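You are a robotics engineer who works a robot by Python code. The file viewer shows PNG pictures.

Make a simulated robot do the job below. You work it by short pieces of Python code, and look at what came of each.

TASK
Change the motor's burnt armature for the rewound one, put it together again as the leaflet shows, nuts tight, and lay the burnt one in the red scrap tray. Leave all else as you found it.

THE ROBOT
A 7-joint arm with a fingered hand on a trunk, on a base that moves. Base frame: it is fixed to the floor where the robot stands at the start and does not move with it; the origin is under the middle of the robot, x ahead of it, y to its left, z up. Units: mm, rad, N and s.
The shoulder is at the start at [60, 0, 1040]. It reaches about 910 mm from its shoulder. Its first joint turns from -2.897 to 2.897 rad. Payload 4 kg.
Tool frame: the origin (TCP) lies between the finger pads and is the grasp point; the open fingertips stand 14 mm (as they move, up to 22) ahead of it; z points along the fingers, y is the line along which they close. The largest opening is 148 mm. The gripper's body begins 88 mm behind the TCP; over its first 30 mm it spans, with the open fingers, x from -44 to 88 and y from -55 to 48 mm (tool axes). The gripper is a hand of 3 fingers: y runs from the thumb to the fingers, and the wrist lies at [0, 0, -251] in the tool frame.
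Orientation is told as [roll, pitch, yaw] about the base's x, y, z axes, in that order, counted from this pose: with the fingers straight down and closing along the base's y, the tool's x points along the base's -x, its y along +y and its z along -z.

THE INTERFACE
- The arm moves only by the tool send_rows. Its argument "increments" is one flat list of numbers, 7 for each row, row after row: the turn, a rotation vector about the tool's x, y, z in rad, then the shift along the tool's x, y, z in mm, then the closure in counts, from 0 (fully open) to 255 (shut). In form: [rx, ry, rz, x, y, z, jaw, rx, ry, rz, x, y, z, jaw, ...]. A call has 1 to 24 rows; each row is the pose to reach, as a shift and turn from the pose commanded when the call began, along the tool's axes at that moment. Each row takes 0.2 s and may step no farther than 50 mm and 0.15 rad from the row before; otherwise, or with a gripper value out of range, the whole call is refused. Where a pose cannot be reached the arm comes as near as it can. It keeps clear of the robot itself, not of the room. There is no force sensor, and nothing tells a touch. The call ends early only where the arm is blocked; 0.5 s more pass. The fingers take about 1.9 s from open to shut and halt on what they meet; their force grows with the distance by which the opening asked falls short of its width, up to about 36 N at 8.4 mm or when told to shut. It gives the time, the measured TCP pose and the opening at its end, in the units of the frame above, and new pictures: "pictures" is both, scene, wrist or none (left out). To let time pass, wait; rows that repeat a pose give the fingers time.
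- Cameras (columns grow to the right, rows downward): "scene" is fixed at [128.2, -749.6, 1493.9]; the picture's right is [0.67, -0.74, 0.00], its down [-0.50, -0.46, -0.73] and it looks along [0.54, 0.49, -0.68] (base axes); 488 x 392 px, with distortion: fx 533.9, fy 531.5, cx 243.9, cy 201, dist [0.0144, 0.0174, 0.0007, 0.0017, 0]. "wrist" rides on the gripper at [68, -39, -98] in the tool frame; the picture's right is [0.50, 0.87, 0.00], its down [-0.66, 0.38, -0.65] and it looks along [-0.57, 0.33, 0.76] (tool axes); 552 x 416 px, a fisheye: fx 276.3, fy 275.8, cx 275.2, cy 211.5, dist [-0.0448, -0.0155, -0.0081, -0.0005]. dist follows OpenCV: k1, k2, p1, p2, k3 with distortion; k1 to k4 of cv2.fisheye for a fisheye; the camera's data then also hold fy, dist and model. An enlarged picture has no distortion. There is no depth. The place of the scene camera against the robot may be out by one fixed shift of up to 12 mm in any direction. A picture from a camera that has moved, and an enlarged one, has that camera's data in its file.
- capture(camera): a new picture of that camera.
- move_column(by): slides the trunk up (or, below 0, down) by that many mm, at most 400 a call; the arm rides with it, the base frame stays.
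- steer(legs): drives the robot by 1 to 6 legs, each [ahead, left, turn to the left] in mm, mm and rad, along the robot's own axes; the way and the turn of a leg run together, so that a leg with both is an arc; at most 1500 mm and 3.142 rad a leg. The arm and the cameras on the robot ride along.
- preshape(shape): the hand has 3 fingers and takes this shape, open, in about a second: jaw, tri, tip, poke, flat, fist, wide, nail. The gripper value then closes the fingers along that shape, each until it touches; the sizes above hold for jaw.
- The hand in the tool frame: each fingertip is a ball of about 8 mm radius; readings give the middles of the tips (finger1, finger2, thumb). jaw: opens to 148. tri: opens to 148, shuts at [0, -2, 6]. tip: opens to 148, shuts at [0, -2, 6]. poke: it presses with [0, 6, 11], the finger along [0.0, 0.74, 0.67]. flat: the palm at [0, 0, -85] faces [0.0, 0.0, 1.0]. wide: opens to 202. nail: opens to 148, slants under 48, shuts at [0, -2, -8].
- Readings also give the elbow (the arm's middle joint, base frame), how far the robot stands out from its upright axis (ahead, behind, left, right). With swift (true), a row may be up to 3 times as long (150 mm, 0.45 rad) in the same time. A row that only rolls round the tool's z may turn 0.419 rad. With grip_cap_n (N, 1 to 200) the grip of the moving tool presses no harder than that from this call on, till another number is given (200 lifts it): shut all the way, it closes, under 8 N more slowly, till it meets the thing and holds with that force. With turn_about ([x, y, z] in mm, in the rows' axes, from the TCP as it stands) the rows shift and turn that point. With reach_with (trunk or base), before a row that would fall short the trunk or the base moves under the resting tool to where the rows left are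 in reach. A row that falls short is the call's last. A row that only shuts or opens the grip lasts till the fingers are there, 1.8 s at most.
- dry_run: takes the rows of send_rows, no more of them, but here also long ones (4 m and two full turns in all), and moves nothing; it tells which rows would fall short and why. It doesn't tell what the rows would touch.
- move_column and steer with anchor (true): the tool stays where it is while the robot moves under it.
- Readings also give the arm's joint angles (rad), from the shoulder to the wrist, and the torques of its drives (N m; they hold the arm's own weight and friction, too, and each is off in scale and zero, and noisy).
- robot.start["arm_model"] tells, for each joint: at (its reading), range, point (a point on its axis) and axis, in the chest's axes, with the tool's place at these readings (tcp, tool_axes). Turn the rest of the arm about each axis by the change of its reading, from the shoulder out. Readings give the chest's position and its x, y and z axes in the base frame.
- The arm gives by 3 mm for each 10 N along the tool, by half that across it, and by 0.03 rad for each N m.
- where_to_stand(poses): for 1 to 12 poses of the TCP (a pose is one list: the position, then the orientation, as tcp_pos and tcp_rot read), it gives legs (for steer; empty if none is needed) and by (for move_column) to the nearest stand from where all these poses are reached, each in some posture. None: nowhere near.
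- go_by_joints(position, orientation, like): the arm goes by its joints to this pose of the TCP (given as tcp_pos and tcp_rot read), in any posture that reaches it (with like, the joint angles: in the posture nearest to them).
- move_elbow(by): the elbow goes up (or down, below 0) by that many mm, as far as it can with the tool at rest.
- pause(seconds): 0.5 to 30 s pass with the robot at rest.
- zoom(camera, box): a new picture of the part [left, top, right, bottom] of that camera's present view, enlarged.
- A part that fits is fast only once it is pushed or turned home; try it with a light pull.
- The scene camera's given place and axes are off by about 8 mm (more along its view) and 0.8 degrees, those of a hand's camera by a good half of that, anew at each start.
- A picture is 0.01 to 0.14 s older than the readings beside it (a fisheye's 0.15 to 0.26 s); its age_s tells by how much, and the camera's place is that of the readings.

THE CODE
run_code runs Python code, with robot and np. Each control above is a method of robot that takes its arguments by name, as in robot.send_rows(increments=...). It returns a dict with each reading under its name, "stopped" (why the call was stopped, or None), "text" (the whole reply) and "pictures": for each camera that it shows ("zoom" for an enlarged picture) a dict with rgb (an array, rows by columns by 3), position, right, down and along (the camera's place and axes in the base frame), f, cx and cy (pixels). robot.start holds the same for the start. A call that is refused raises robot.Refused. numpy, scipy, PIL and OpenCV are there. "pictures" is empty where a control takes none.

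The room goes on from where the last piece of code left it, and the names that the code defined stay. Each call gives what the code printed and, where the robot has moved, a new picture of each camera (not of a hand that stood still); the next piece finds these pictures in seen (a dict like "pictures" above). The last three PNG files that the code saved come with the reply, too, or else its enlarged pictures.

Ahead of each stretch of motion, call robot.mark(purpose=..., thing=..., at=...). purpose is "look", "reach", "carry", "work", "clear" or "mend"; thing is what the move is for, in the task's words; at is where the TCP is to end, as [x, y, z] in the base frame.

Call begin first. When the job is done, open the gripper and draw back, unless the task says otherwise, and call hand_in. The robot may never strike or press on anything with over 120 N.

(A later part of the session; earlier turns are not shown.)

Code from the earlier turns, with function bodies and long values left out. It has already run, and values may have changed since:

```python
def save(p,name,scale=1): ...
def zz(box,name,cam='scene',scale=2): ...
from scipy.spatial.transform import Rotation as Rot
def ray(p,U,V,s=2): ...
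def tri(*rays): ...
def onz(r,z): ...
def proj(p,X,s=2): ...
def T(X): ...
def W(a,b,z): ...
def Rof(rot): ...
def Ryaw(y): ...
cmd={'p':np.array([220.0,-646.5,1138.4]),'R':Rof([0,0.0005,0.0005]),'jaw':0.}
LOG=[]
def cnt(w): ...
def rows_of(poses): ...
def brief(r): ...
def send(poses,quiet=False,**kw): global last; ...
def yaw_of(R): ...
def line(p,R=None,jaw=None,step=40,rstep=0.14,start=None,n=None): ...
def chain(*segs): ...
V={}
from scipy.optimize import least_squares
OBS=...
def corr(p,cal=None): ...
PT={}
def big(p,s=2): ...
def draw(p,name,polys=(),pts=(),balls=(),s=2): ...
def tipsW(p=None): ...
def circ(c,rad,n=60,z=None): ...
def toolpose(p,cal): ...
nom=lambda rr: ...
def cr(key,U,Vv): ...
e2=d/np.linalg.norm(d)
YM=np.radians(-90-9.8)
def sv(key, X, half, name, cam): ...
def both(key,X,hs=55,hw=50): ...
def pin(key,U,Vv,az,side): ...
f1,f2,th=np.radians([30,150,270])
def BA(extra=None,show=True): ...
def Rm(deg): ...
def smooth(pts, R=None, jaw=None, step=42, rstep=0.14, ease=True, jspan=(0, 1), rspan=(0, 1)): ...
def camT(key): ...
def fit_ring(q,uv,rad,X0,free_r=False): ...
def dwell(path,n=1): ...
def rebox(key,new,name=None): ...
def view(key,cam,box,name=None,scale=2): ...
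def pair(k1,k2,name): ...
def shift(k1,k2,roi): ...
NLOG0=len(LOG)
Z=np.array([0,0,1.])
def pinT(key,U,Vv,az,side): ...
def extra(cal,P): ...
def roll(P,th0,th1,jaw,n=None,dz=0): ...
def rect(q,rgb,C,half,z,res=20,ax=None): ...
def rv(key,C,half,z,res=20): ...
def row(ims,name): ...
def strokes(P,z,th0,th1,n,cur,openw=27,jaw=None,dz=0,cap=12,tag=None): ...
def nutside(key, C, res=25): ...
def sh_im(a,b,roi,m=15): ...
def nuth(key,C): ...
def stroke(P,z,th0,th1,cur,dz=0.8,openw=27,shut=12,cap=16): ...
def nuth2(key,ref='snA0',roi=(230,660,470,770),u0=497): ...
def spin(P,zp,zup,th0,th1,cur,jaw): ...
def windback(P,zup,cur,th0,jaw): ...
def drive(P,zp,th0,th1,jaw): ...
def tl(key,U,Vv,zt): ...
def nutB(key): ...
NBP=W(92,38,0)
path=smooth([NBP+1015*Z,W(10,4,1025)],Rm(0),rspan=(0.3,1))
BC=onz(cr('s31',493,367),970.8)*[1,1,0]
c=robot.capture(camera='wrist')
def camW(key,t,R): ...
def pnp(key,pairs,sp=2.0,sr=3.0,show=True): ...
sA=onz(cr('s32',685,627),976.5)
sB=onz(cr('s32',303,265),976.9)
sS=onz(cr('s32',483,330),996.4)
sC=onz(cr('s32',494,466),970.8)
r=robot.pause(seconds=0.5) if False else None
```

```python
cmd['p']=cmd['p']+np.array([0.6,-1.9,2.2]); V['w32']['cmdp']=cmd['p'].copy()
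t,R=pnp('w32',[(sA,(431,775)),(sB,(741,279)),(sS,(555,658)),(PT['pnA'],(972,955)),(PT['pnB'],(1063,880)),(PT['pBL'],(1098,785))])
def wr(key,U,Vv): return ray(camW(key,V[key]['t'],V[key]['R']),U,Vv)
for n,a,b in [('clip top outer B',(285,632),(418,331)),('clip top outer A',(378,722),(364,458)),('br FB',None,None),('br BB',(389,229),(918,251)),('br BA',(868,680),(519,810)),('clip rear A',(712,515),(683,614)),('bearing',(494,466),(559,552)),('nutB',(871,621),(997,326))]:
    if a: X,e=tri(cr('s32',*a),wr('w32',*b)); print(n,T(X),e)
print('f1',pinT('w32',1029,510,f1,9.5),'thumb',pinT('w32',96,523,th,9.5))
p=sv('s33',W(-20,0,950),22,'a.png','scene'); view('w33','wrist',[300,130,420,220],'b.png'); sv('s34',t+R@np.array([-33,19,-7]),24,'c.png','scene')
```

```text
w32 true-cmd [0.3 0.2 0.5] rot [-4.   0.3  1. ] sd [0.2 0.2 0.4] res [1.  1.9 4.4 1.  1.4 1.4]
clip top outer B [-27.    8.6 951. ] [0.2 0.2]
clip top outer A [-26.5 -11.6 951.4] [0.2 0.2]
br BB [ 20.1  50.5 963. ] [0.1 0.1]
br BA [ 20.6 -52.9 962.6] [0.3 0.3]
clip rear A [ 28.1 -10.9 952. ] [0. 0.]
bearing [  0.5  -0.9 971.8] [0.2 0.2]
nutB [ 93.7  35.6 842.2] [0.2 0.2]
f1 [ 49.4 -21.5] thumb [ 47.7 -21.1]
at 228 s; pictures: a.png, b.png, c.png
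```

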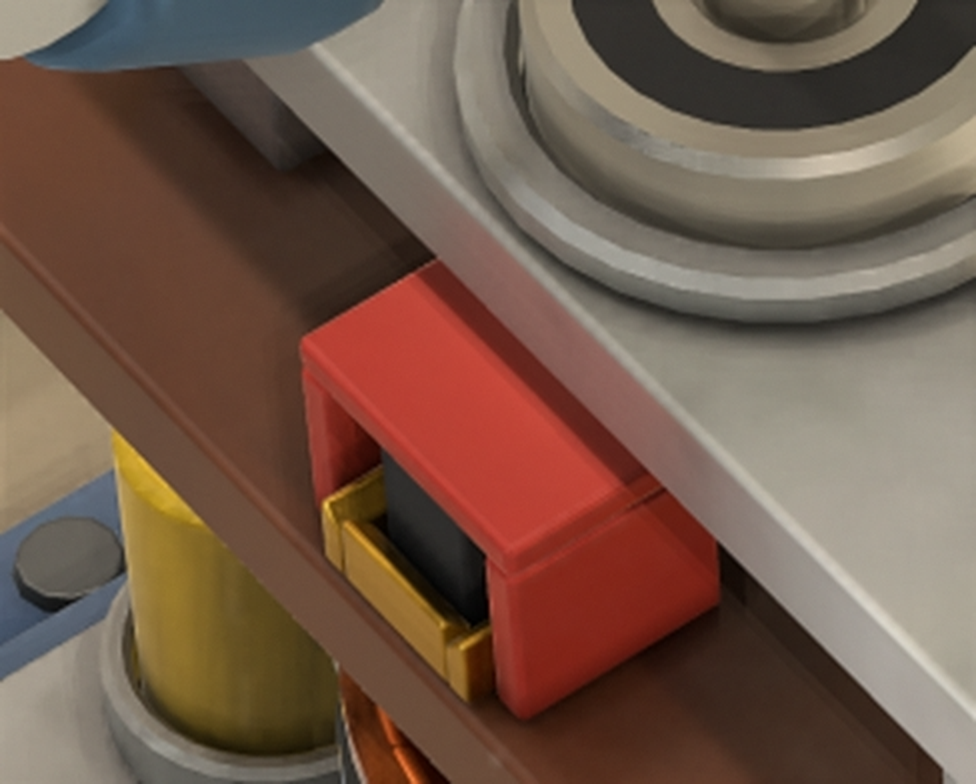

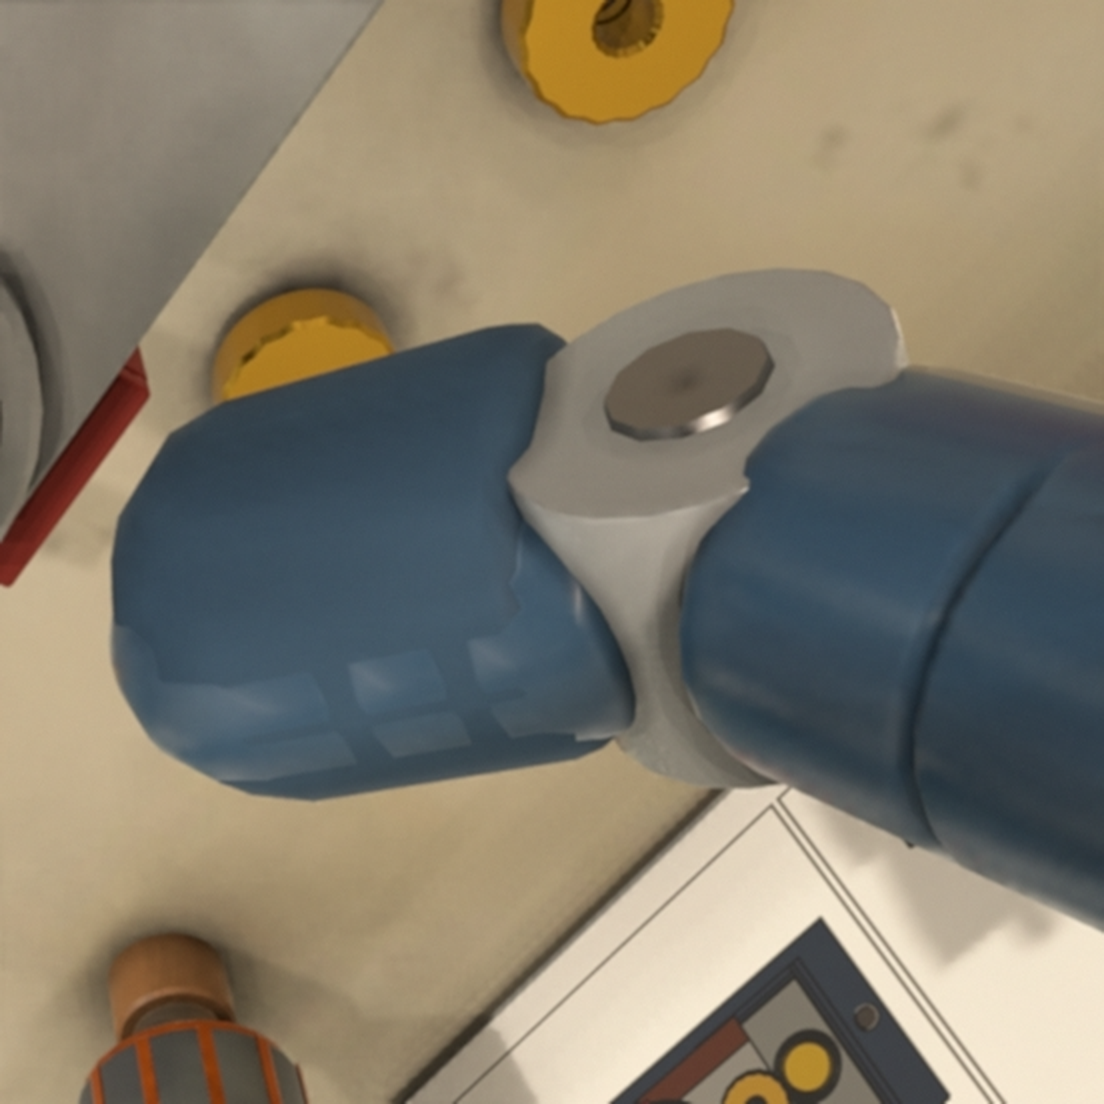

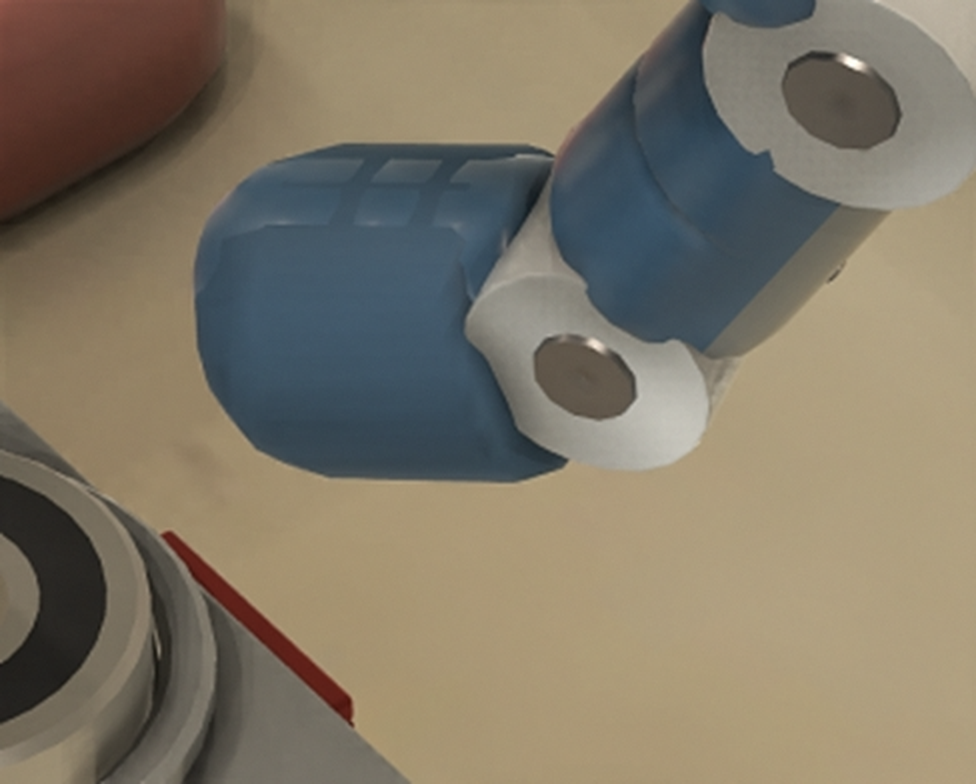

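```python
robot.mark(purpose='reach',thing='bridge',at=list(W(11,-1,964.5)))
r=robot.preshape(shape='jaw'); last=r; cmd['jaw']=0
def Rt(deg,tilt): return Rot.from_rotvec(e2*np.radians(tilt)).as_matrix()@Rm(deg)
RB=Rt(0,3.5)
print('tips at grasp',np.array([T(W(11,-1,963.5)+RB@x) for x in nom(35)]))
path=[(W(4,-1,995),Rt(0,1.5),cnt(66)),(W(8,-1,991),RB,cnt(66)),(W(11,-1,987),RB,cnt(66)),(W(11,-1,983),RB,cnt(66)),(W(11,-1,979),RB,cnt(66)),(W(11,-1,974),RB,cnt(66))]
r=send(dwell(path))
both('35',W(0,0,962),60,60)
```

```text
tips at grasp [[ 28.1  29.3 956.4]
 [ 28.1 -31.3 956.4]
 [-24.3  -1.  959.6]]
t 230.5 stop None tcp [464.1, -395.1, 974.1] rot [-0.061, 0.003, -1.734] w 66.4 
 tips [[34.3, 19.5, 6.4], [-34.2, 20.2, 5.8], [-0.8, -43.9, 5.1]] 
 q [-1.925, -0.942, -1.751, 2.021, -0.995, 1.215, 0.789] tau [-0.1, 16.49, 4.2, -2.67, -0.03, 0.08, 0.04] elbow [213.7, -557.7, 1335.1] 
 cmd [ 463.4 -397.1  974. ] err [0.7 2.  0.1]
at 230 s; pictures: scene, wrist, a.png, b.png
```

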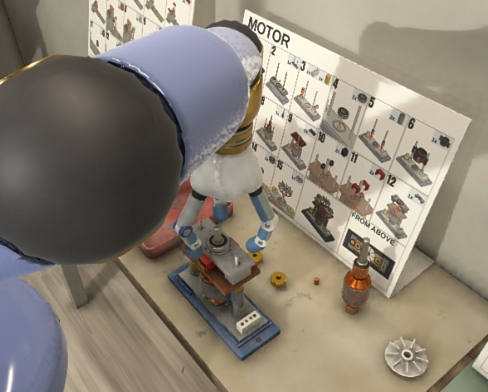

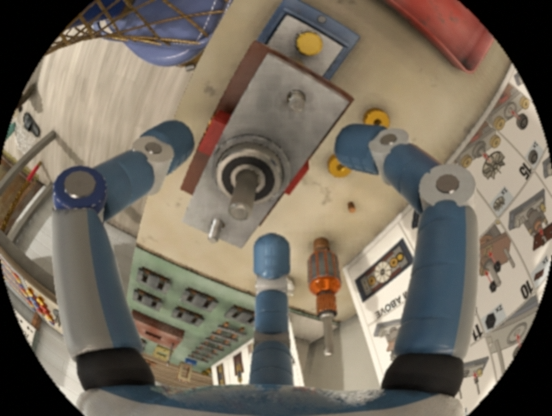

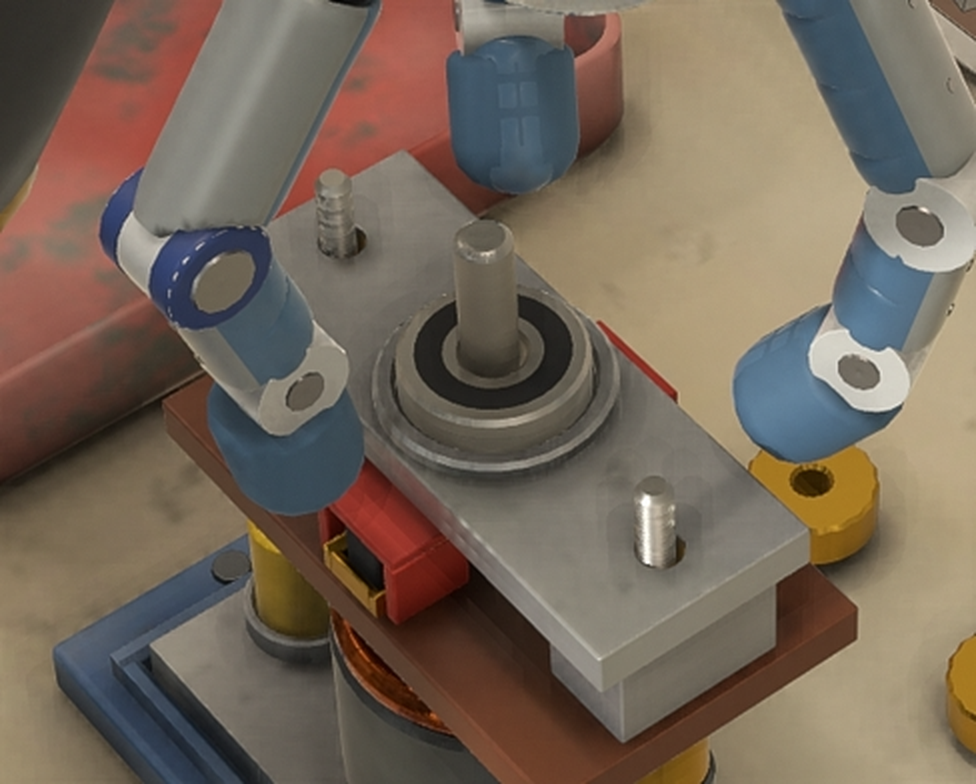

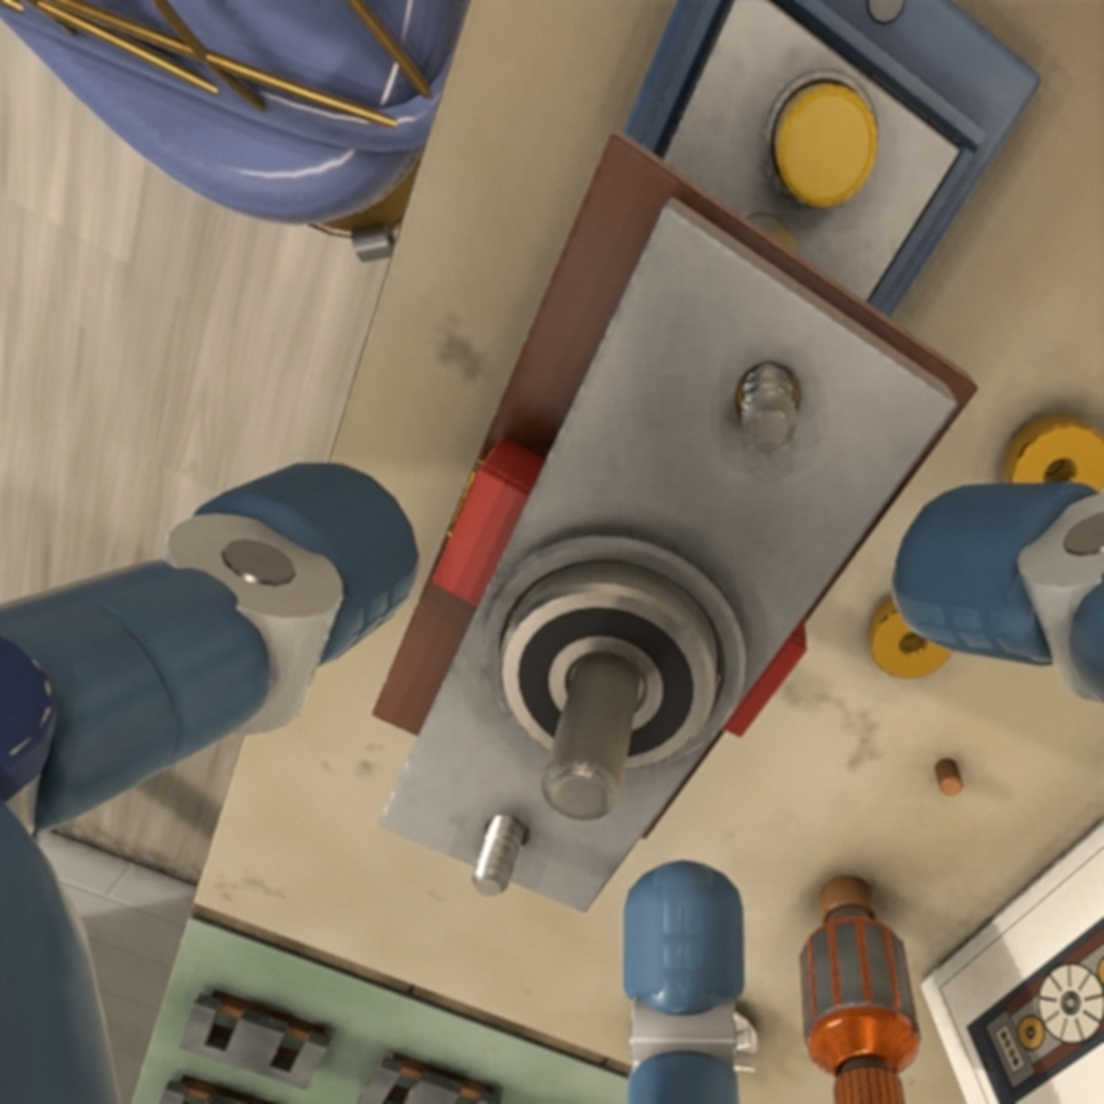

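```python
t,R=pnp('w35',[(sA,(489,881)),(sB,(771,432)),(sS,(581,797)),(PT['pnA'],(1030,1031)),(PT['peg'],(952,785)),(PT['gBB'] if 'gBB' in PT else PT['rivB'],(959,151))])
r=send(dwell([(W(11,-1,967),RB,cnt(66)),(W(11,-1,963.4),RB,cnt(66))]))
rebox('w35','w36')
r=send([(W(11,-1,963.4),RB,255)],grip_cap_n=12)
rebox('w35','w37','b.png'); rebox('s35','s37','a.png')
```

```text
w35 true-cmd [0.4 1.8 1.5] rot [ 0.4 -1.1  5.9] sd [0.2 0.2 0.4] res [3.6 7.3 2.6 1.2 1.6 2.7]
t 231.5 stop None tcp [463.5, -395.0, 962.0] rot [-0.061, 0.003, -1.734] w 65.0 
 tips [[35.2, 19.8, 6.0], [-34.5, 19.7, 5.9], [1.2, -41.9, 5.5]] 
 q [-1.937, -0.956, -1.778, 2.032, -1.018, 1.192, 0.801] tau [-0.58, 16.42, 4.33, -2.01, -0.04, -0.01, 0.1] elbow [217.8, -556.8, 1330.2] 
 cmd [ 463.4 -397.1  963.4] err [ 0.1  2.1 -1.4]
t 232.6 stop None tcp [463.7, -395.0, 962.1] rot [-0.061, 0.003, -1.734] w 49.0 
 tips [[24.7, 14.7, 6.3], [-24.2, 15.1, 5.8], [-0.2, -38.2, 7.3]] 
 q [-1.937, -0.956, -1.777, 2.032, -1.019, 1.192, 0.801] tau [-0.24, 16.38, 4.12, -2.22, 0.02, 0.11, 0.04] elbow [217.8, -556.8, 1330.2] 
 cmd [ 463.4 -397.1  963.4] err [ 0.3  2.1 -1.3]
at 233 s; pictures: scene, wrist, b.png, a.png
```

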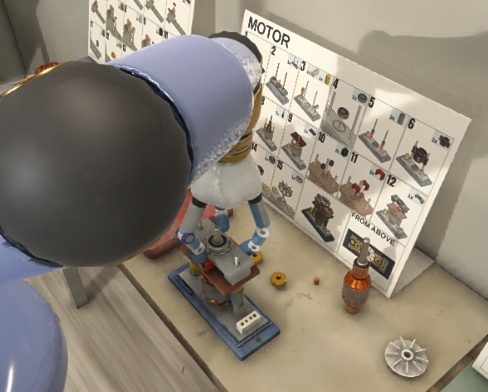

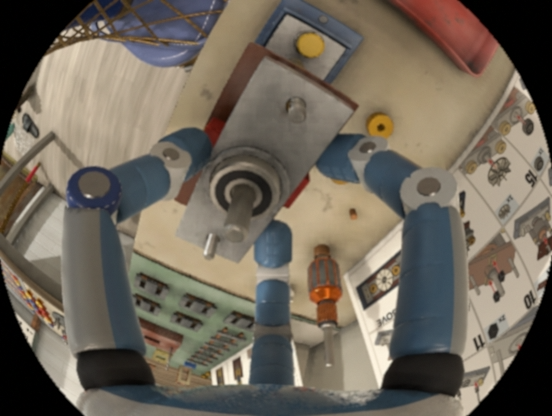

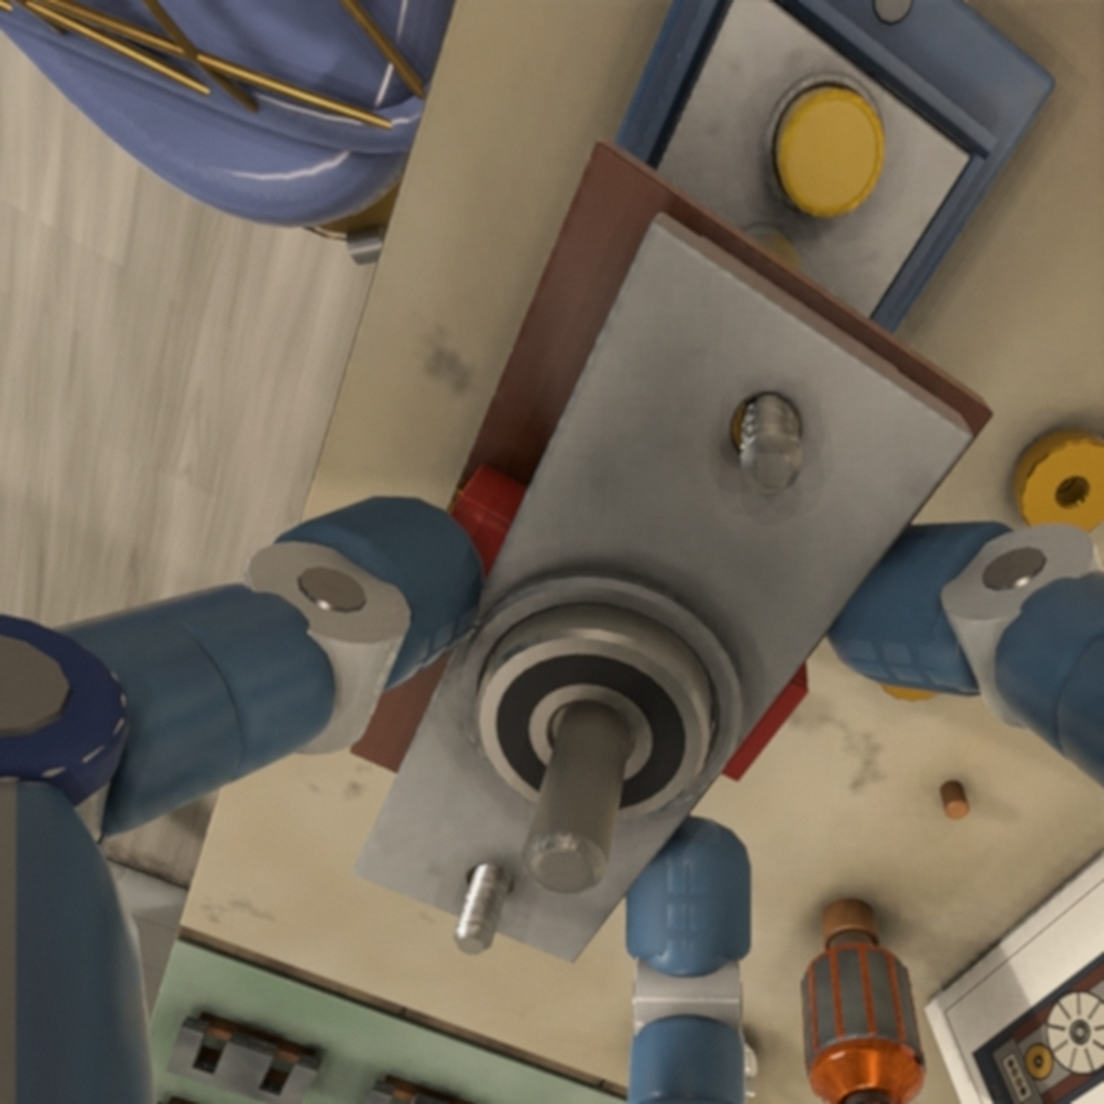

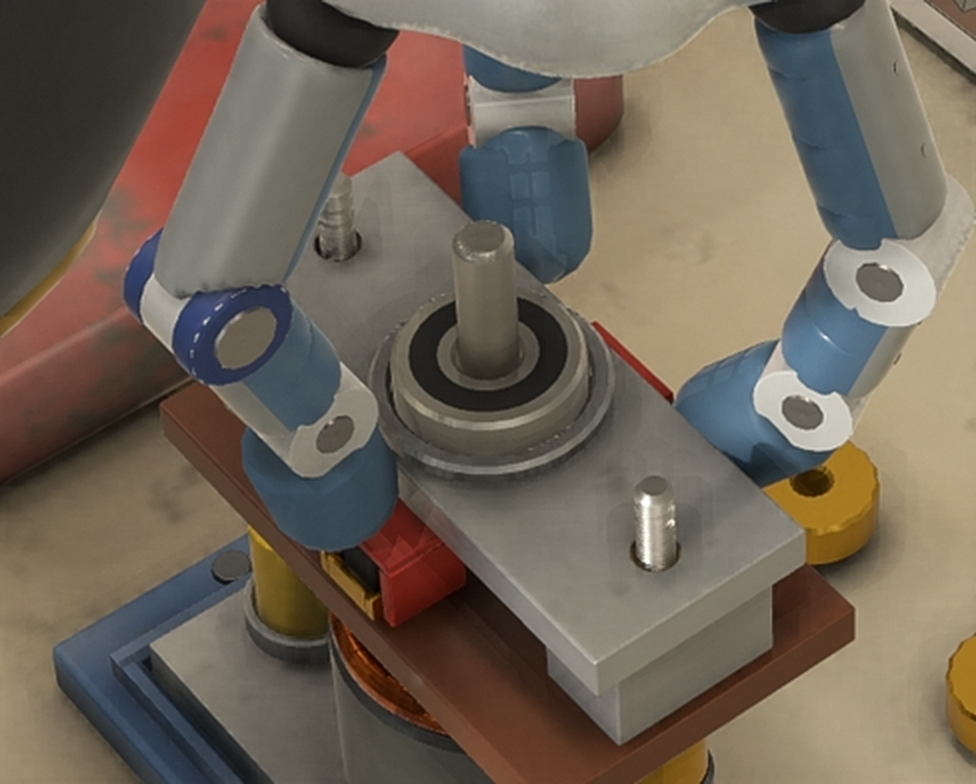

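```python
robot.mark(purpose='carry',thing='bridge',at=list(W(11,-1,1030)))
r=send(dwell(line(W(11,-1,971.4),n=3)))
rebox('w35','w38','b.png'); rebox('s35','s38','a.png')
```

```text
t 233.9 stop None tcp [463.6, -395.3, 972.1] rot [-0.058, 0.0, -1.738] w 41.2 
 tips [[19.7, 11.9, 5.2], [-15.6, 10.8, 8.0], [0.2, -39.8, 7.3]] 
 q [-1.93, -0.946, -1.761, 2.023, -1.004, 1.204, 0.791] tau [-0.4, 16.36, 4.24, -1.64, 0.44, 0.46, 0.04] elbow [215.3, -552.6, 1330.9] 
 cmd [ 463.4 -397.1  971.4] err [0.2 1.8 0.7]
at 234 s; pictures: scene, wrist, b.png, a.png
```

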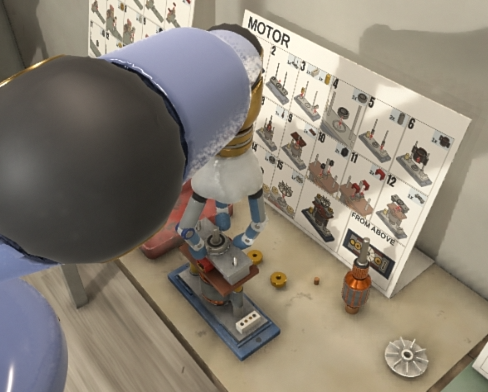

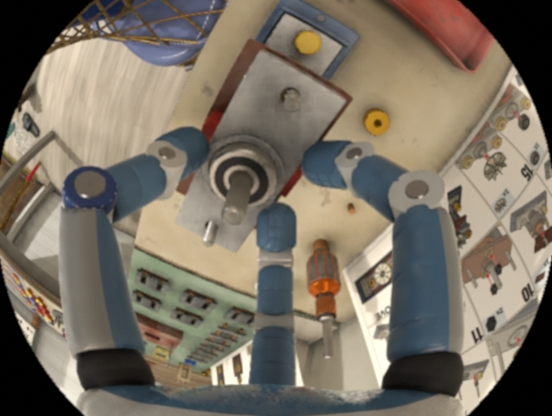

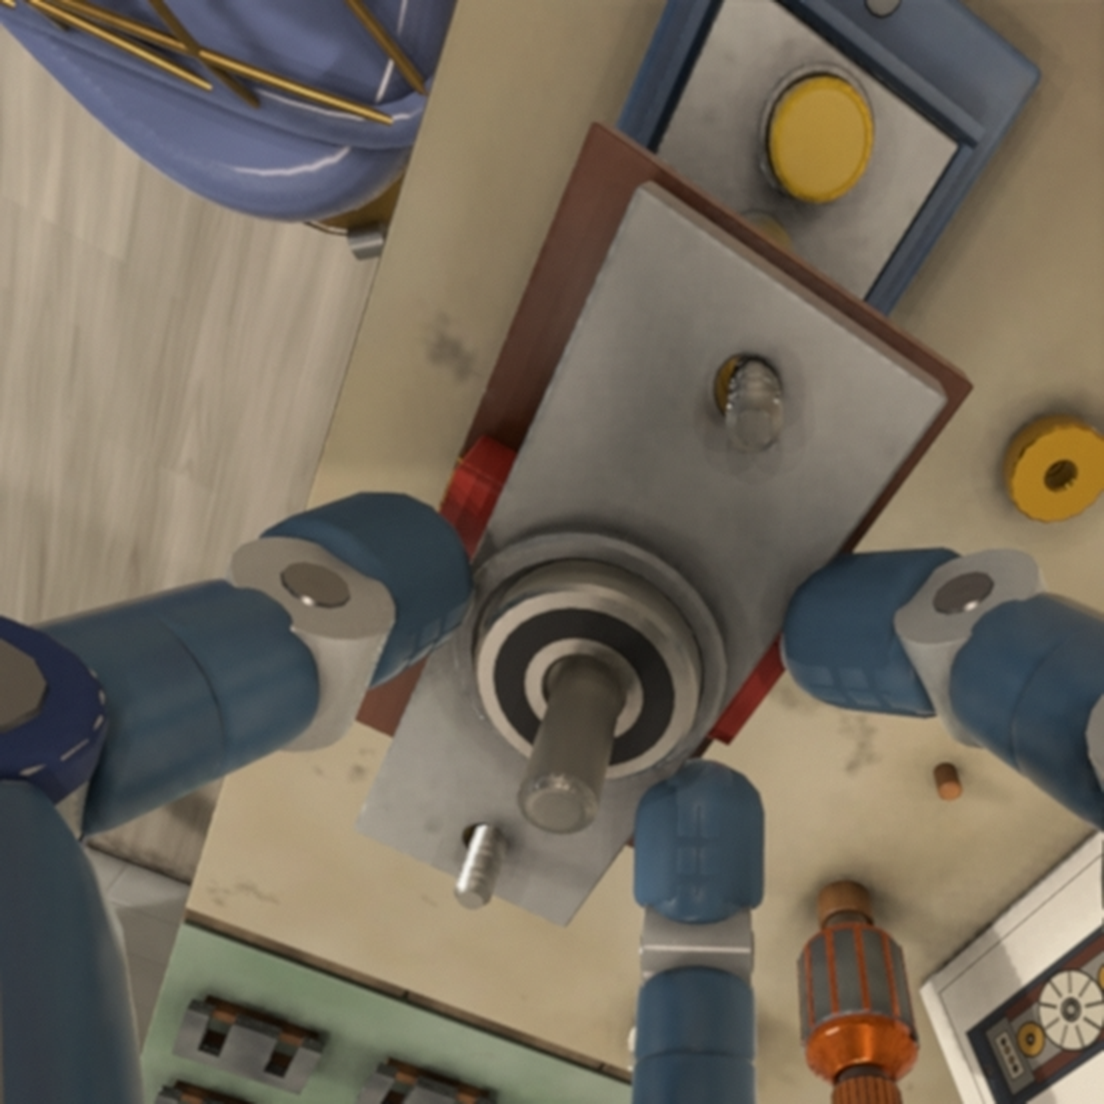

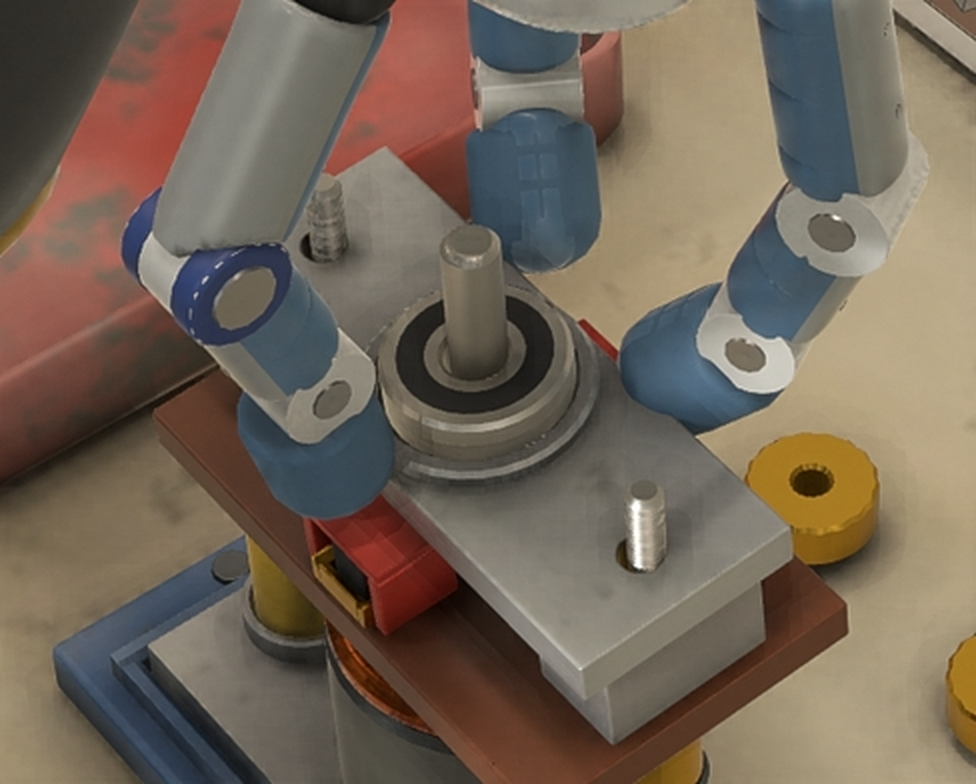

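```python
robot.mark(purpose='mend',thing='bridge',at=list(W(11,-1,972)))
r=send(dwell([(cmd['p'],RB,cnt(70))]))
rebox('w35','w39','b.png'); rebox('s35','s39','a.png')
```

```text
t 234.9 stop None tcp [463.2, -396.3, 970.4] rot [-0.061, 0.003, -1.736] w 70.2 
 tips [[37.5, 21.8, 6.1], [-37.9, 22.3, 6.1], [0.1, -43.2, 6.3]] 
 q [-1.93, -0.946, -1.761, 2.026, -1.002, 1.204, 0.792] tau [0.06, 16.22, 4.34, -2.27, -0.02, 0.07, 0.02] elbow [215.3, -552.6, 1330.9] 
 cmd [ 463.4 -397.1  971.4] err [-0.2  0.8 -1. ]
at 235 s; pictures: scene, wrist, b.png, a.png
```

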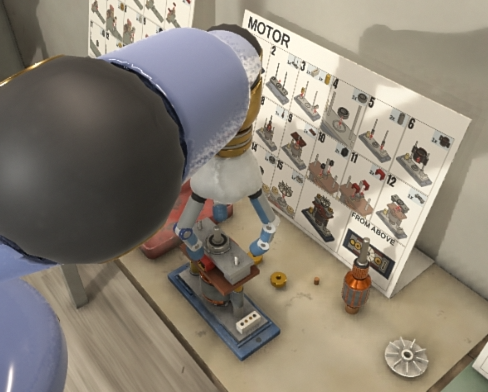

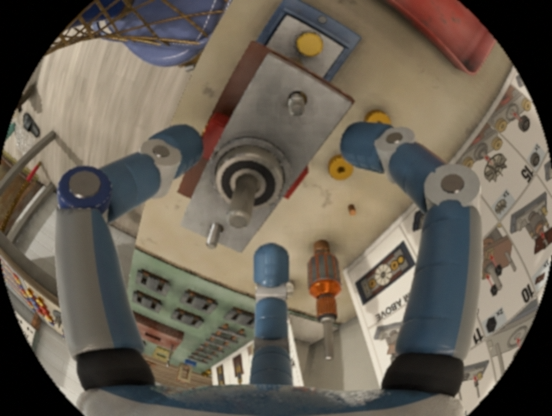

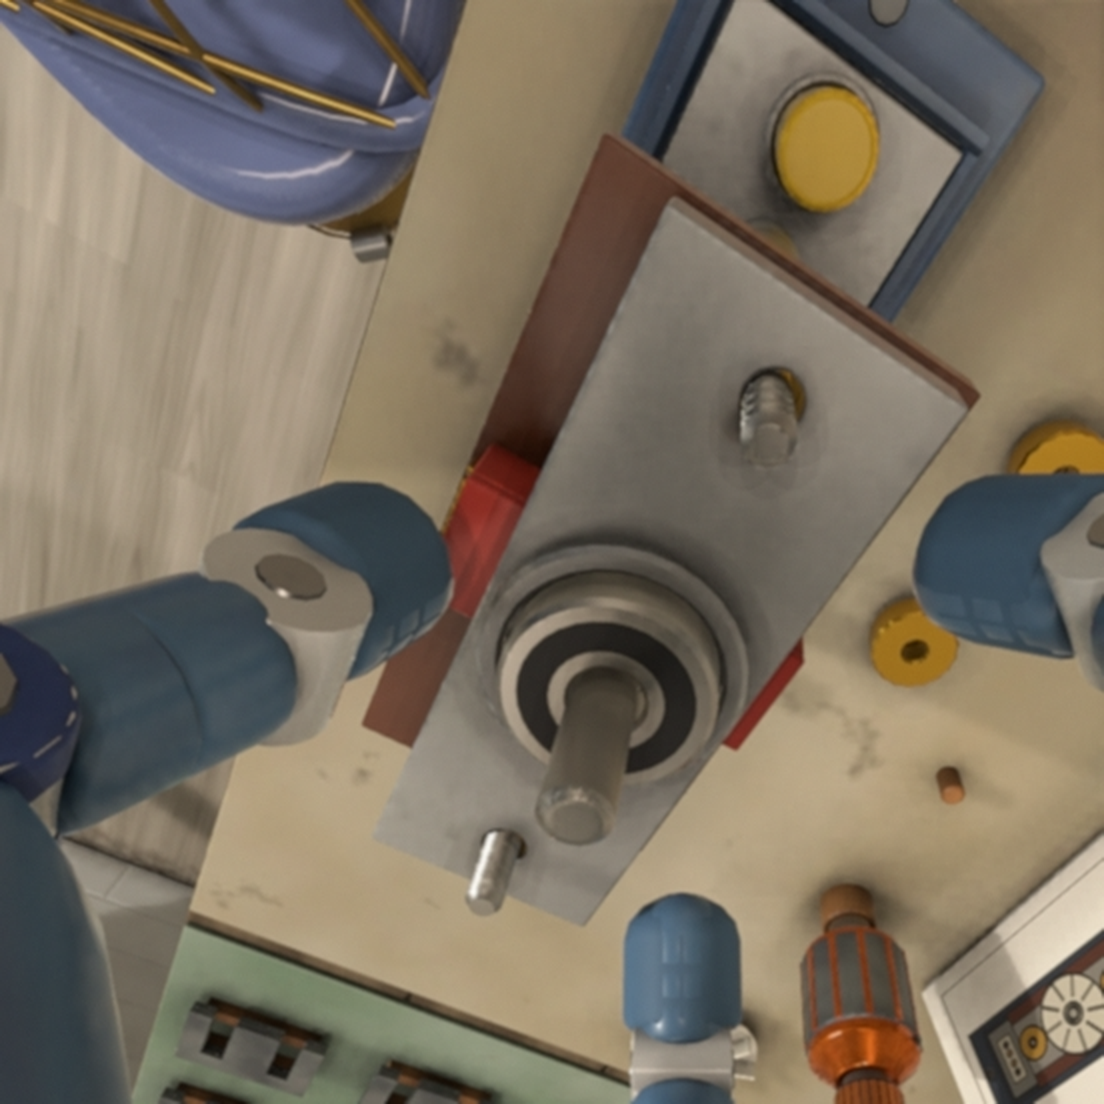

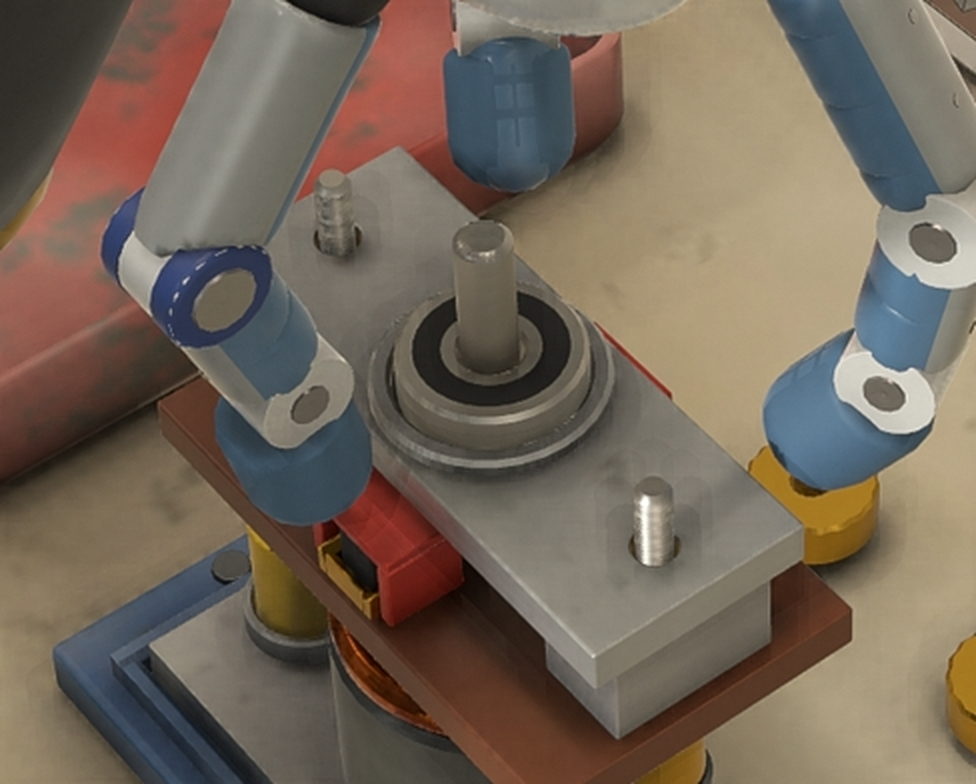

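```python
import inspect
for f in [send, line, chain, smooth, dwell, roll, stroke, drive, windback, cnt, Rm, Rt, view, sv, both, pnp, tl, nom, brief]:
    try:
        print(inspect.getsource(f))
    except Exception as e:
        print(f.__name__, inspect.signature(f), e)
print(cmd)
```

```text
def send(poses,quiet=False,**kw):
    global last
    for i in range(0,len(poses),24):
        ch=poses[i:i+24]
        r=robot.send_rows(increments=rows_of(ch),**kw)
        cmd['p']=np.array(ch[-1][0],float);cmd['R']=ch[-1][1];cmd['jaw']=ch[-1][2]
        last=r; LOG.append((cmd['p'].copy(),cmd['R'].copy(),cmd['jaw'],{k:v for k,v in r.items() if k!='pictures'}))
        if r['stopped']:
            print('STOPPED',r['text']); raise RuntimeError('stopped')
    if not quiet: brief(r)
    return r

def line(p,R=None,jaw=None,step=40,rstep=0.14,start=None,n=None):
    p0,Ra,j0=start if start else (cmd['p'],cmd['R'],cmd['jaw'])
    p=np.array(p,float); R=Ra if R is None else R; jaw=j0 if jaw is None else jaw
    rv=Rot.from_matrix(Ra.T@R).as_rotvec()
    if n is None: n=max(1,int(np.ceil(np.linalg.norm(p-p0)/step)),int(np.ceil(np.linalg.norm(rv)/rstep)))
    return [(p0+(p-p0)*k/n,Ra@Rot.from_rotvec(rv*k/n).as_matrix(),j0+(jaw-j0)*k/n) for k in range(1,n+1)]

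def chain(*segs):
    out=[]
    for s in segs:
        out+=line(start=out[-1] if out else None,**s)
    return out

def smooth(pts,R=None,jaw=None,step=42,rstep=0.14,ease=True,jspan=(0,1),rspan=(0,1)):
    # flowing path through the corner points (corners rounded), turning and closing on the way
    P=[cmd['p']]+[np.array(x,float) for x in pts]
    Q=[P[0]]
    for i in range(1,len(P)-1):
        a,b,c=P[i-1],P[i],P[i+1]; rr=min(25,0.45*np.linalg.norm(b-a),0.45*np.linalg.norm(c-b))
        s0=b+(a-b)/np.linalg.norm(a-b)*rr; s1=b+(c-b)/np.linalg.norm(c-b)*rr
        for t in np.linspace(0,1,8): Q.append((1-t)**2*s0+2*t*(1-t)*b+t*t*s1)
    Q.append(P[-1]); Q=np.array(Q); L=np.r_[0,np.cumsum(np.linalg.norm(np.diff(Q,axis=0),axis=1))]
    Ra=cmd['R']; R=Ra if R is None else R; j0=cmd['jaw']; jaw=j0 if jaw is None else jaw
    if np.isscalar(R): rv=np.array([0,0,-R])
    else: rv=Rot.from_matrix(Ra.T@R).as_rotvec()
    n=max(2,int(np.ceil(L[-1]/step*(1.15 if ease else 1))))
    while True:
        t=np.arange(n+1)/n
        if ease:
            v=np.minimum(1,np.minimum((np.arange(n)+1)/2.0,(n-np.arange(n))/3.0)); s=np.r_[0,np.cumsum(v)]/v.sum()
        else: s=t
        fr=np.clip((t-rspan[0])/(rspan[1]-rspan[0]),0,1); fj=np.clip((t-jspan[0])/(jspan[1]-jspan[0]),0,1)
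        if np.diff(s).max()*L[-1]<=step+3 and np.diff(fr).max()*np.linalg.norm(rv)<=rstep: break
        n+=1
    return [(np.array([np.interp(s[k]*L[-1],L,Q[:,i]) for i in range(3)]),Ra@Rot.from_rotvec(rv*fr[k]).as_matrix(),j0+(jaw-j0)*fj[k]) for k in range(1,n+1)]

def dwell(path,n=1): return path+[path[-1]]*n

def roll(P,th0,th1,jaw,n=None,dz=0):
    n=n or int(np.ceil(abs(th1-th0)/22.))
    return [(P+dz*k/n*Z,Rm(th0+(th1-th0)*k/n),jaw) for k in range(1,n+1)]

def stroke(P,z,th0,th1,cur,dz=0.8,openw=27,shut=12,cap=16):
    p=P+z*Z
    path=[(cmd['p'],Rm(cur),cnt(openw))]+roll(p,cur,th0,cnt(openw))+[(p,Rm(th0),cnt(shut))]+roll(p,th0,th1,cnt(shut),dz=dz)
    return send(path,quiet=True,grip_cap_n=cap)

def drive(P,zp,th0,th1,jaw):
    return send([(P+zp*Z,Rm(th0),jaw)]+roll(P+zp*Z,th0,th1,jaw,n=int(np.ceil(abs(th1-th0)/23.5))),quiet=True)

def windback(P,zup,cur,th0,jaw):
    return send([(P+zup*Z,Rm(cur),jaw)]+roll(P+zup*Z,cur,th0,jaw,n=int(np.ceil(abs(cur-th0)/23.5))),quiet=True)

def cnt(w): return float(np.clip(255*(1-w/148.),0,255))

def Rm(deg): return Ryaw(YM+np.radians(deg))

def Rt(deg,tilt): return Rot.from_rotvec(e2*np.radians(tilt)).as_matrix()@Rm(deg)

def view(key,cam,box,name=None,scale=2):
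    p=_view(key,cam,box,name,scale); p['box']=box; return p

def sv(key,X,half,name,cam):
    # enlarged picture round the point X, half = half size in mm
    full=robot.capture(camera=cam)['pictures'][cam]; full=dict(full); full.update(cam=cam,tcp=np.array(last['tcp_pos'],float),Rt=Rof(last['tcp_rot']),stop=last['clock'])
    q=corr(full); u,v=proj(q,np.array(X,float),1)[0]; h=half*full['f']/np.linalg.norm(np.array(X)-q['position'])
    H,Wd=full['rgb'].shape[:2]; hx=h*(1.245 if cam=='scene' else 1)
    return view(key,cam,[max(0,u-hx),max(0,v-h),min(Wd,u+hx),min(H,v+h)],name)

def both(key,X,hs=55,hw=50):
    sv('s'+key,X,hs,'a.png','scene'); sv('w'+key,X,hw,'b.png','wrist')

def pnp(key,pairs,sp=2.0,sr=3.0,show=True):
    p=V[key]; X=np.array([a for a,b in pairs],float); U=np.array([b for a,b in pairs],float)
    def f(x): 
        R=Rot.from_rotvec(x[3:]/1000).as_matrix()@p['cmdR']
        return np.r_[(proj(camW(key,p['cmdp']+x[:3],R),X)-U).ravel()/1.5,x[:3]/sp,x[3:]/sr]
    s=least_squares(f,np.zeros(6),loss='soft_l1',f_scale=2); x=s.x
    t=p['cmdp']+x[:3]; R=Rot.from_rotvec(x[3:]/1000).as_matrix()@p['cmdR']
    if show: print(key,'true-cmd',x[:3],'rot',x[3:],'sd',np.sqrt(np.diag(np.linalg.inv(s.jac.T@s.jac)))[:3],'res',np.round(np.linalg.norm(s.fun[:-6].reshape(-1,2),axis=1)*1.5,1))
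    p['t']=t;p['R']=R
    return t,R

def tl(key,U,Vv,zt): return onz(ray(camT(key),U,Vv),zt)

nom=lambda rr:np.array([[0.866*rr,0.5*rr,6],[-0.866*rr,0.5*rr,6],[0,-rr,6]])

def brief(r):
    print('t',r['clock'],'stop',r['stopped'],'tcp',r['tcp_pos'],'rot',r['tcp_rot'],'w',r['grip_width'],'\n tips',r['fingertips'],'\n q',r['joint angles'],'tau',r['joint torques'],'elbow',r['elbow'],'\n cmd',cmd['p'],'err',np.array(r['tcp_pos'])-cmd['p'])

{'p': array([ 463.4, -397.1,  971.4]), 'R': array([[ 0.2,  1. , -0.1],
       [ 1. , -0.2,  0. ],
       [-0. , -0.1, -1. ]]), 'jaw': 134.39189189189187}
at 235 s; pictures: none, as the robot has not moved
```

```python
from PIL import Image
r=robot.capture(camera='scene'); Image.fromarray(r['pictures']['scene']['rgb']).resize((976,784),Image.LANCZOS).save('s.png')
r=robot.capture(camera='wrist'); Image.fromarray(r['pictures']['wrist']['rgb']).resize((1104,832),Image.LANCZOS).save('w.png')
print(r['text'])
sv('c0',W(0,0,940),45,'a.png')
```

```text
taken
Traceback (most recent call last):
  File "code86", line 5, in <module>
    sv('c0',W(0,0,940),45,'a.png')
    ~~^^^^^^^^^^^^^^^^^^^^^^^^^^^^
TypeError: sv() missing 1 required positional argument: 'cam'
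at 235 s; pictures: s.png, w.png
```

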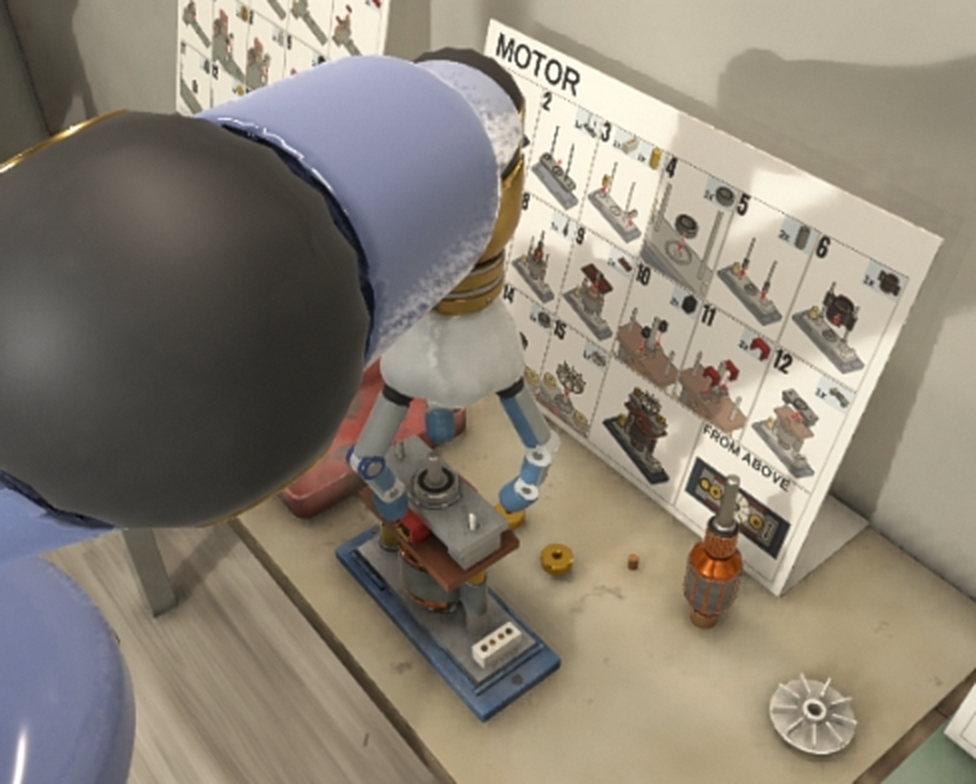

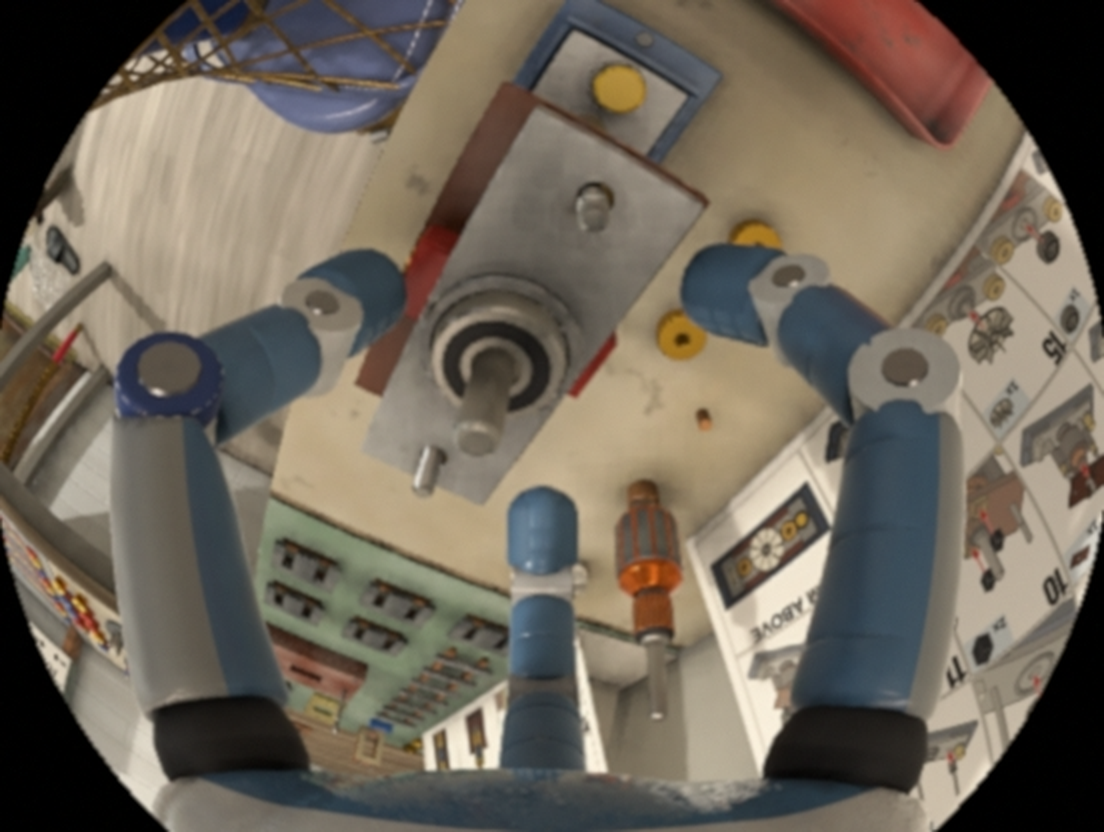

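```python
OFF=np.array([0.3,1.7,0.])
RE=Rm(-30)
GB=W(0.3,-39.3,958.5)-OFF
robot.mark(purpose='mend',thing='bridge',at=[float(x) for x in GB])
path=smooth([cmd['p']+11*Z+(-3*e2),GB+23*Z+4*e2,GB+14*Z],R=RE,jaw=cnt(58),step=14,rspan=(0.15,0.9))
for p,R,j in path: print(np.round(T(p),1),round(j))
r=send(dwell(path))
both('g1',W(0,-25,958),55,70)
```

```text
[ 11.   -2.6 977.1] 138
[  8.6 -11.5 982.2] 141
[  4.9 -22.9 981.9] 145
[  1.2 -34.2 981.4] 148
[  0.3 -39.4 976.1] 152
[  0.3 -41.  972.5] 155
t 236.7 stop None tcp [445.5, -433.2, 971.7] rot [0.004, 0.0, -2.265] w 56.9 
 tips [[31.9, 18.0, 6.2], [-32.1, 18.3, 5.6], [-0.3, -37.6, 6.0]] 
 q [-1.791, -0.831, -1.792, 2.105, -0.969, 1.065, 1.203] tau [-0.56, 15.73, 3.65, -2.51, -0.08, 0.01, 0.05] elbow [177.8, -547.0, 1360.5] 
 cmd [ 446.  -434.7  972.5] err [-0.5  1.5 -0.8]
at 237 s; pictures: scene, wrist, a.png, b.png
```

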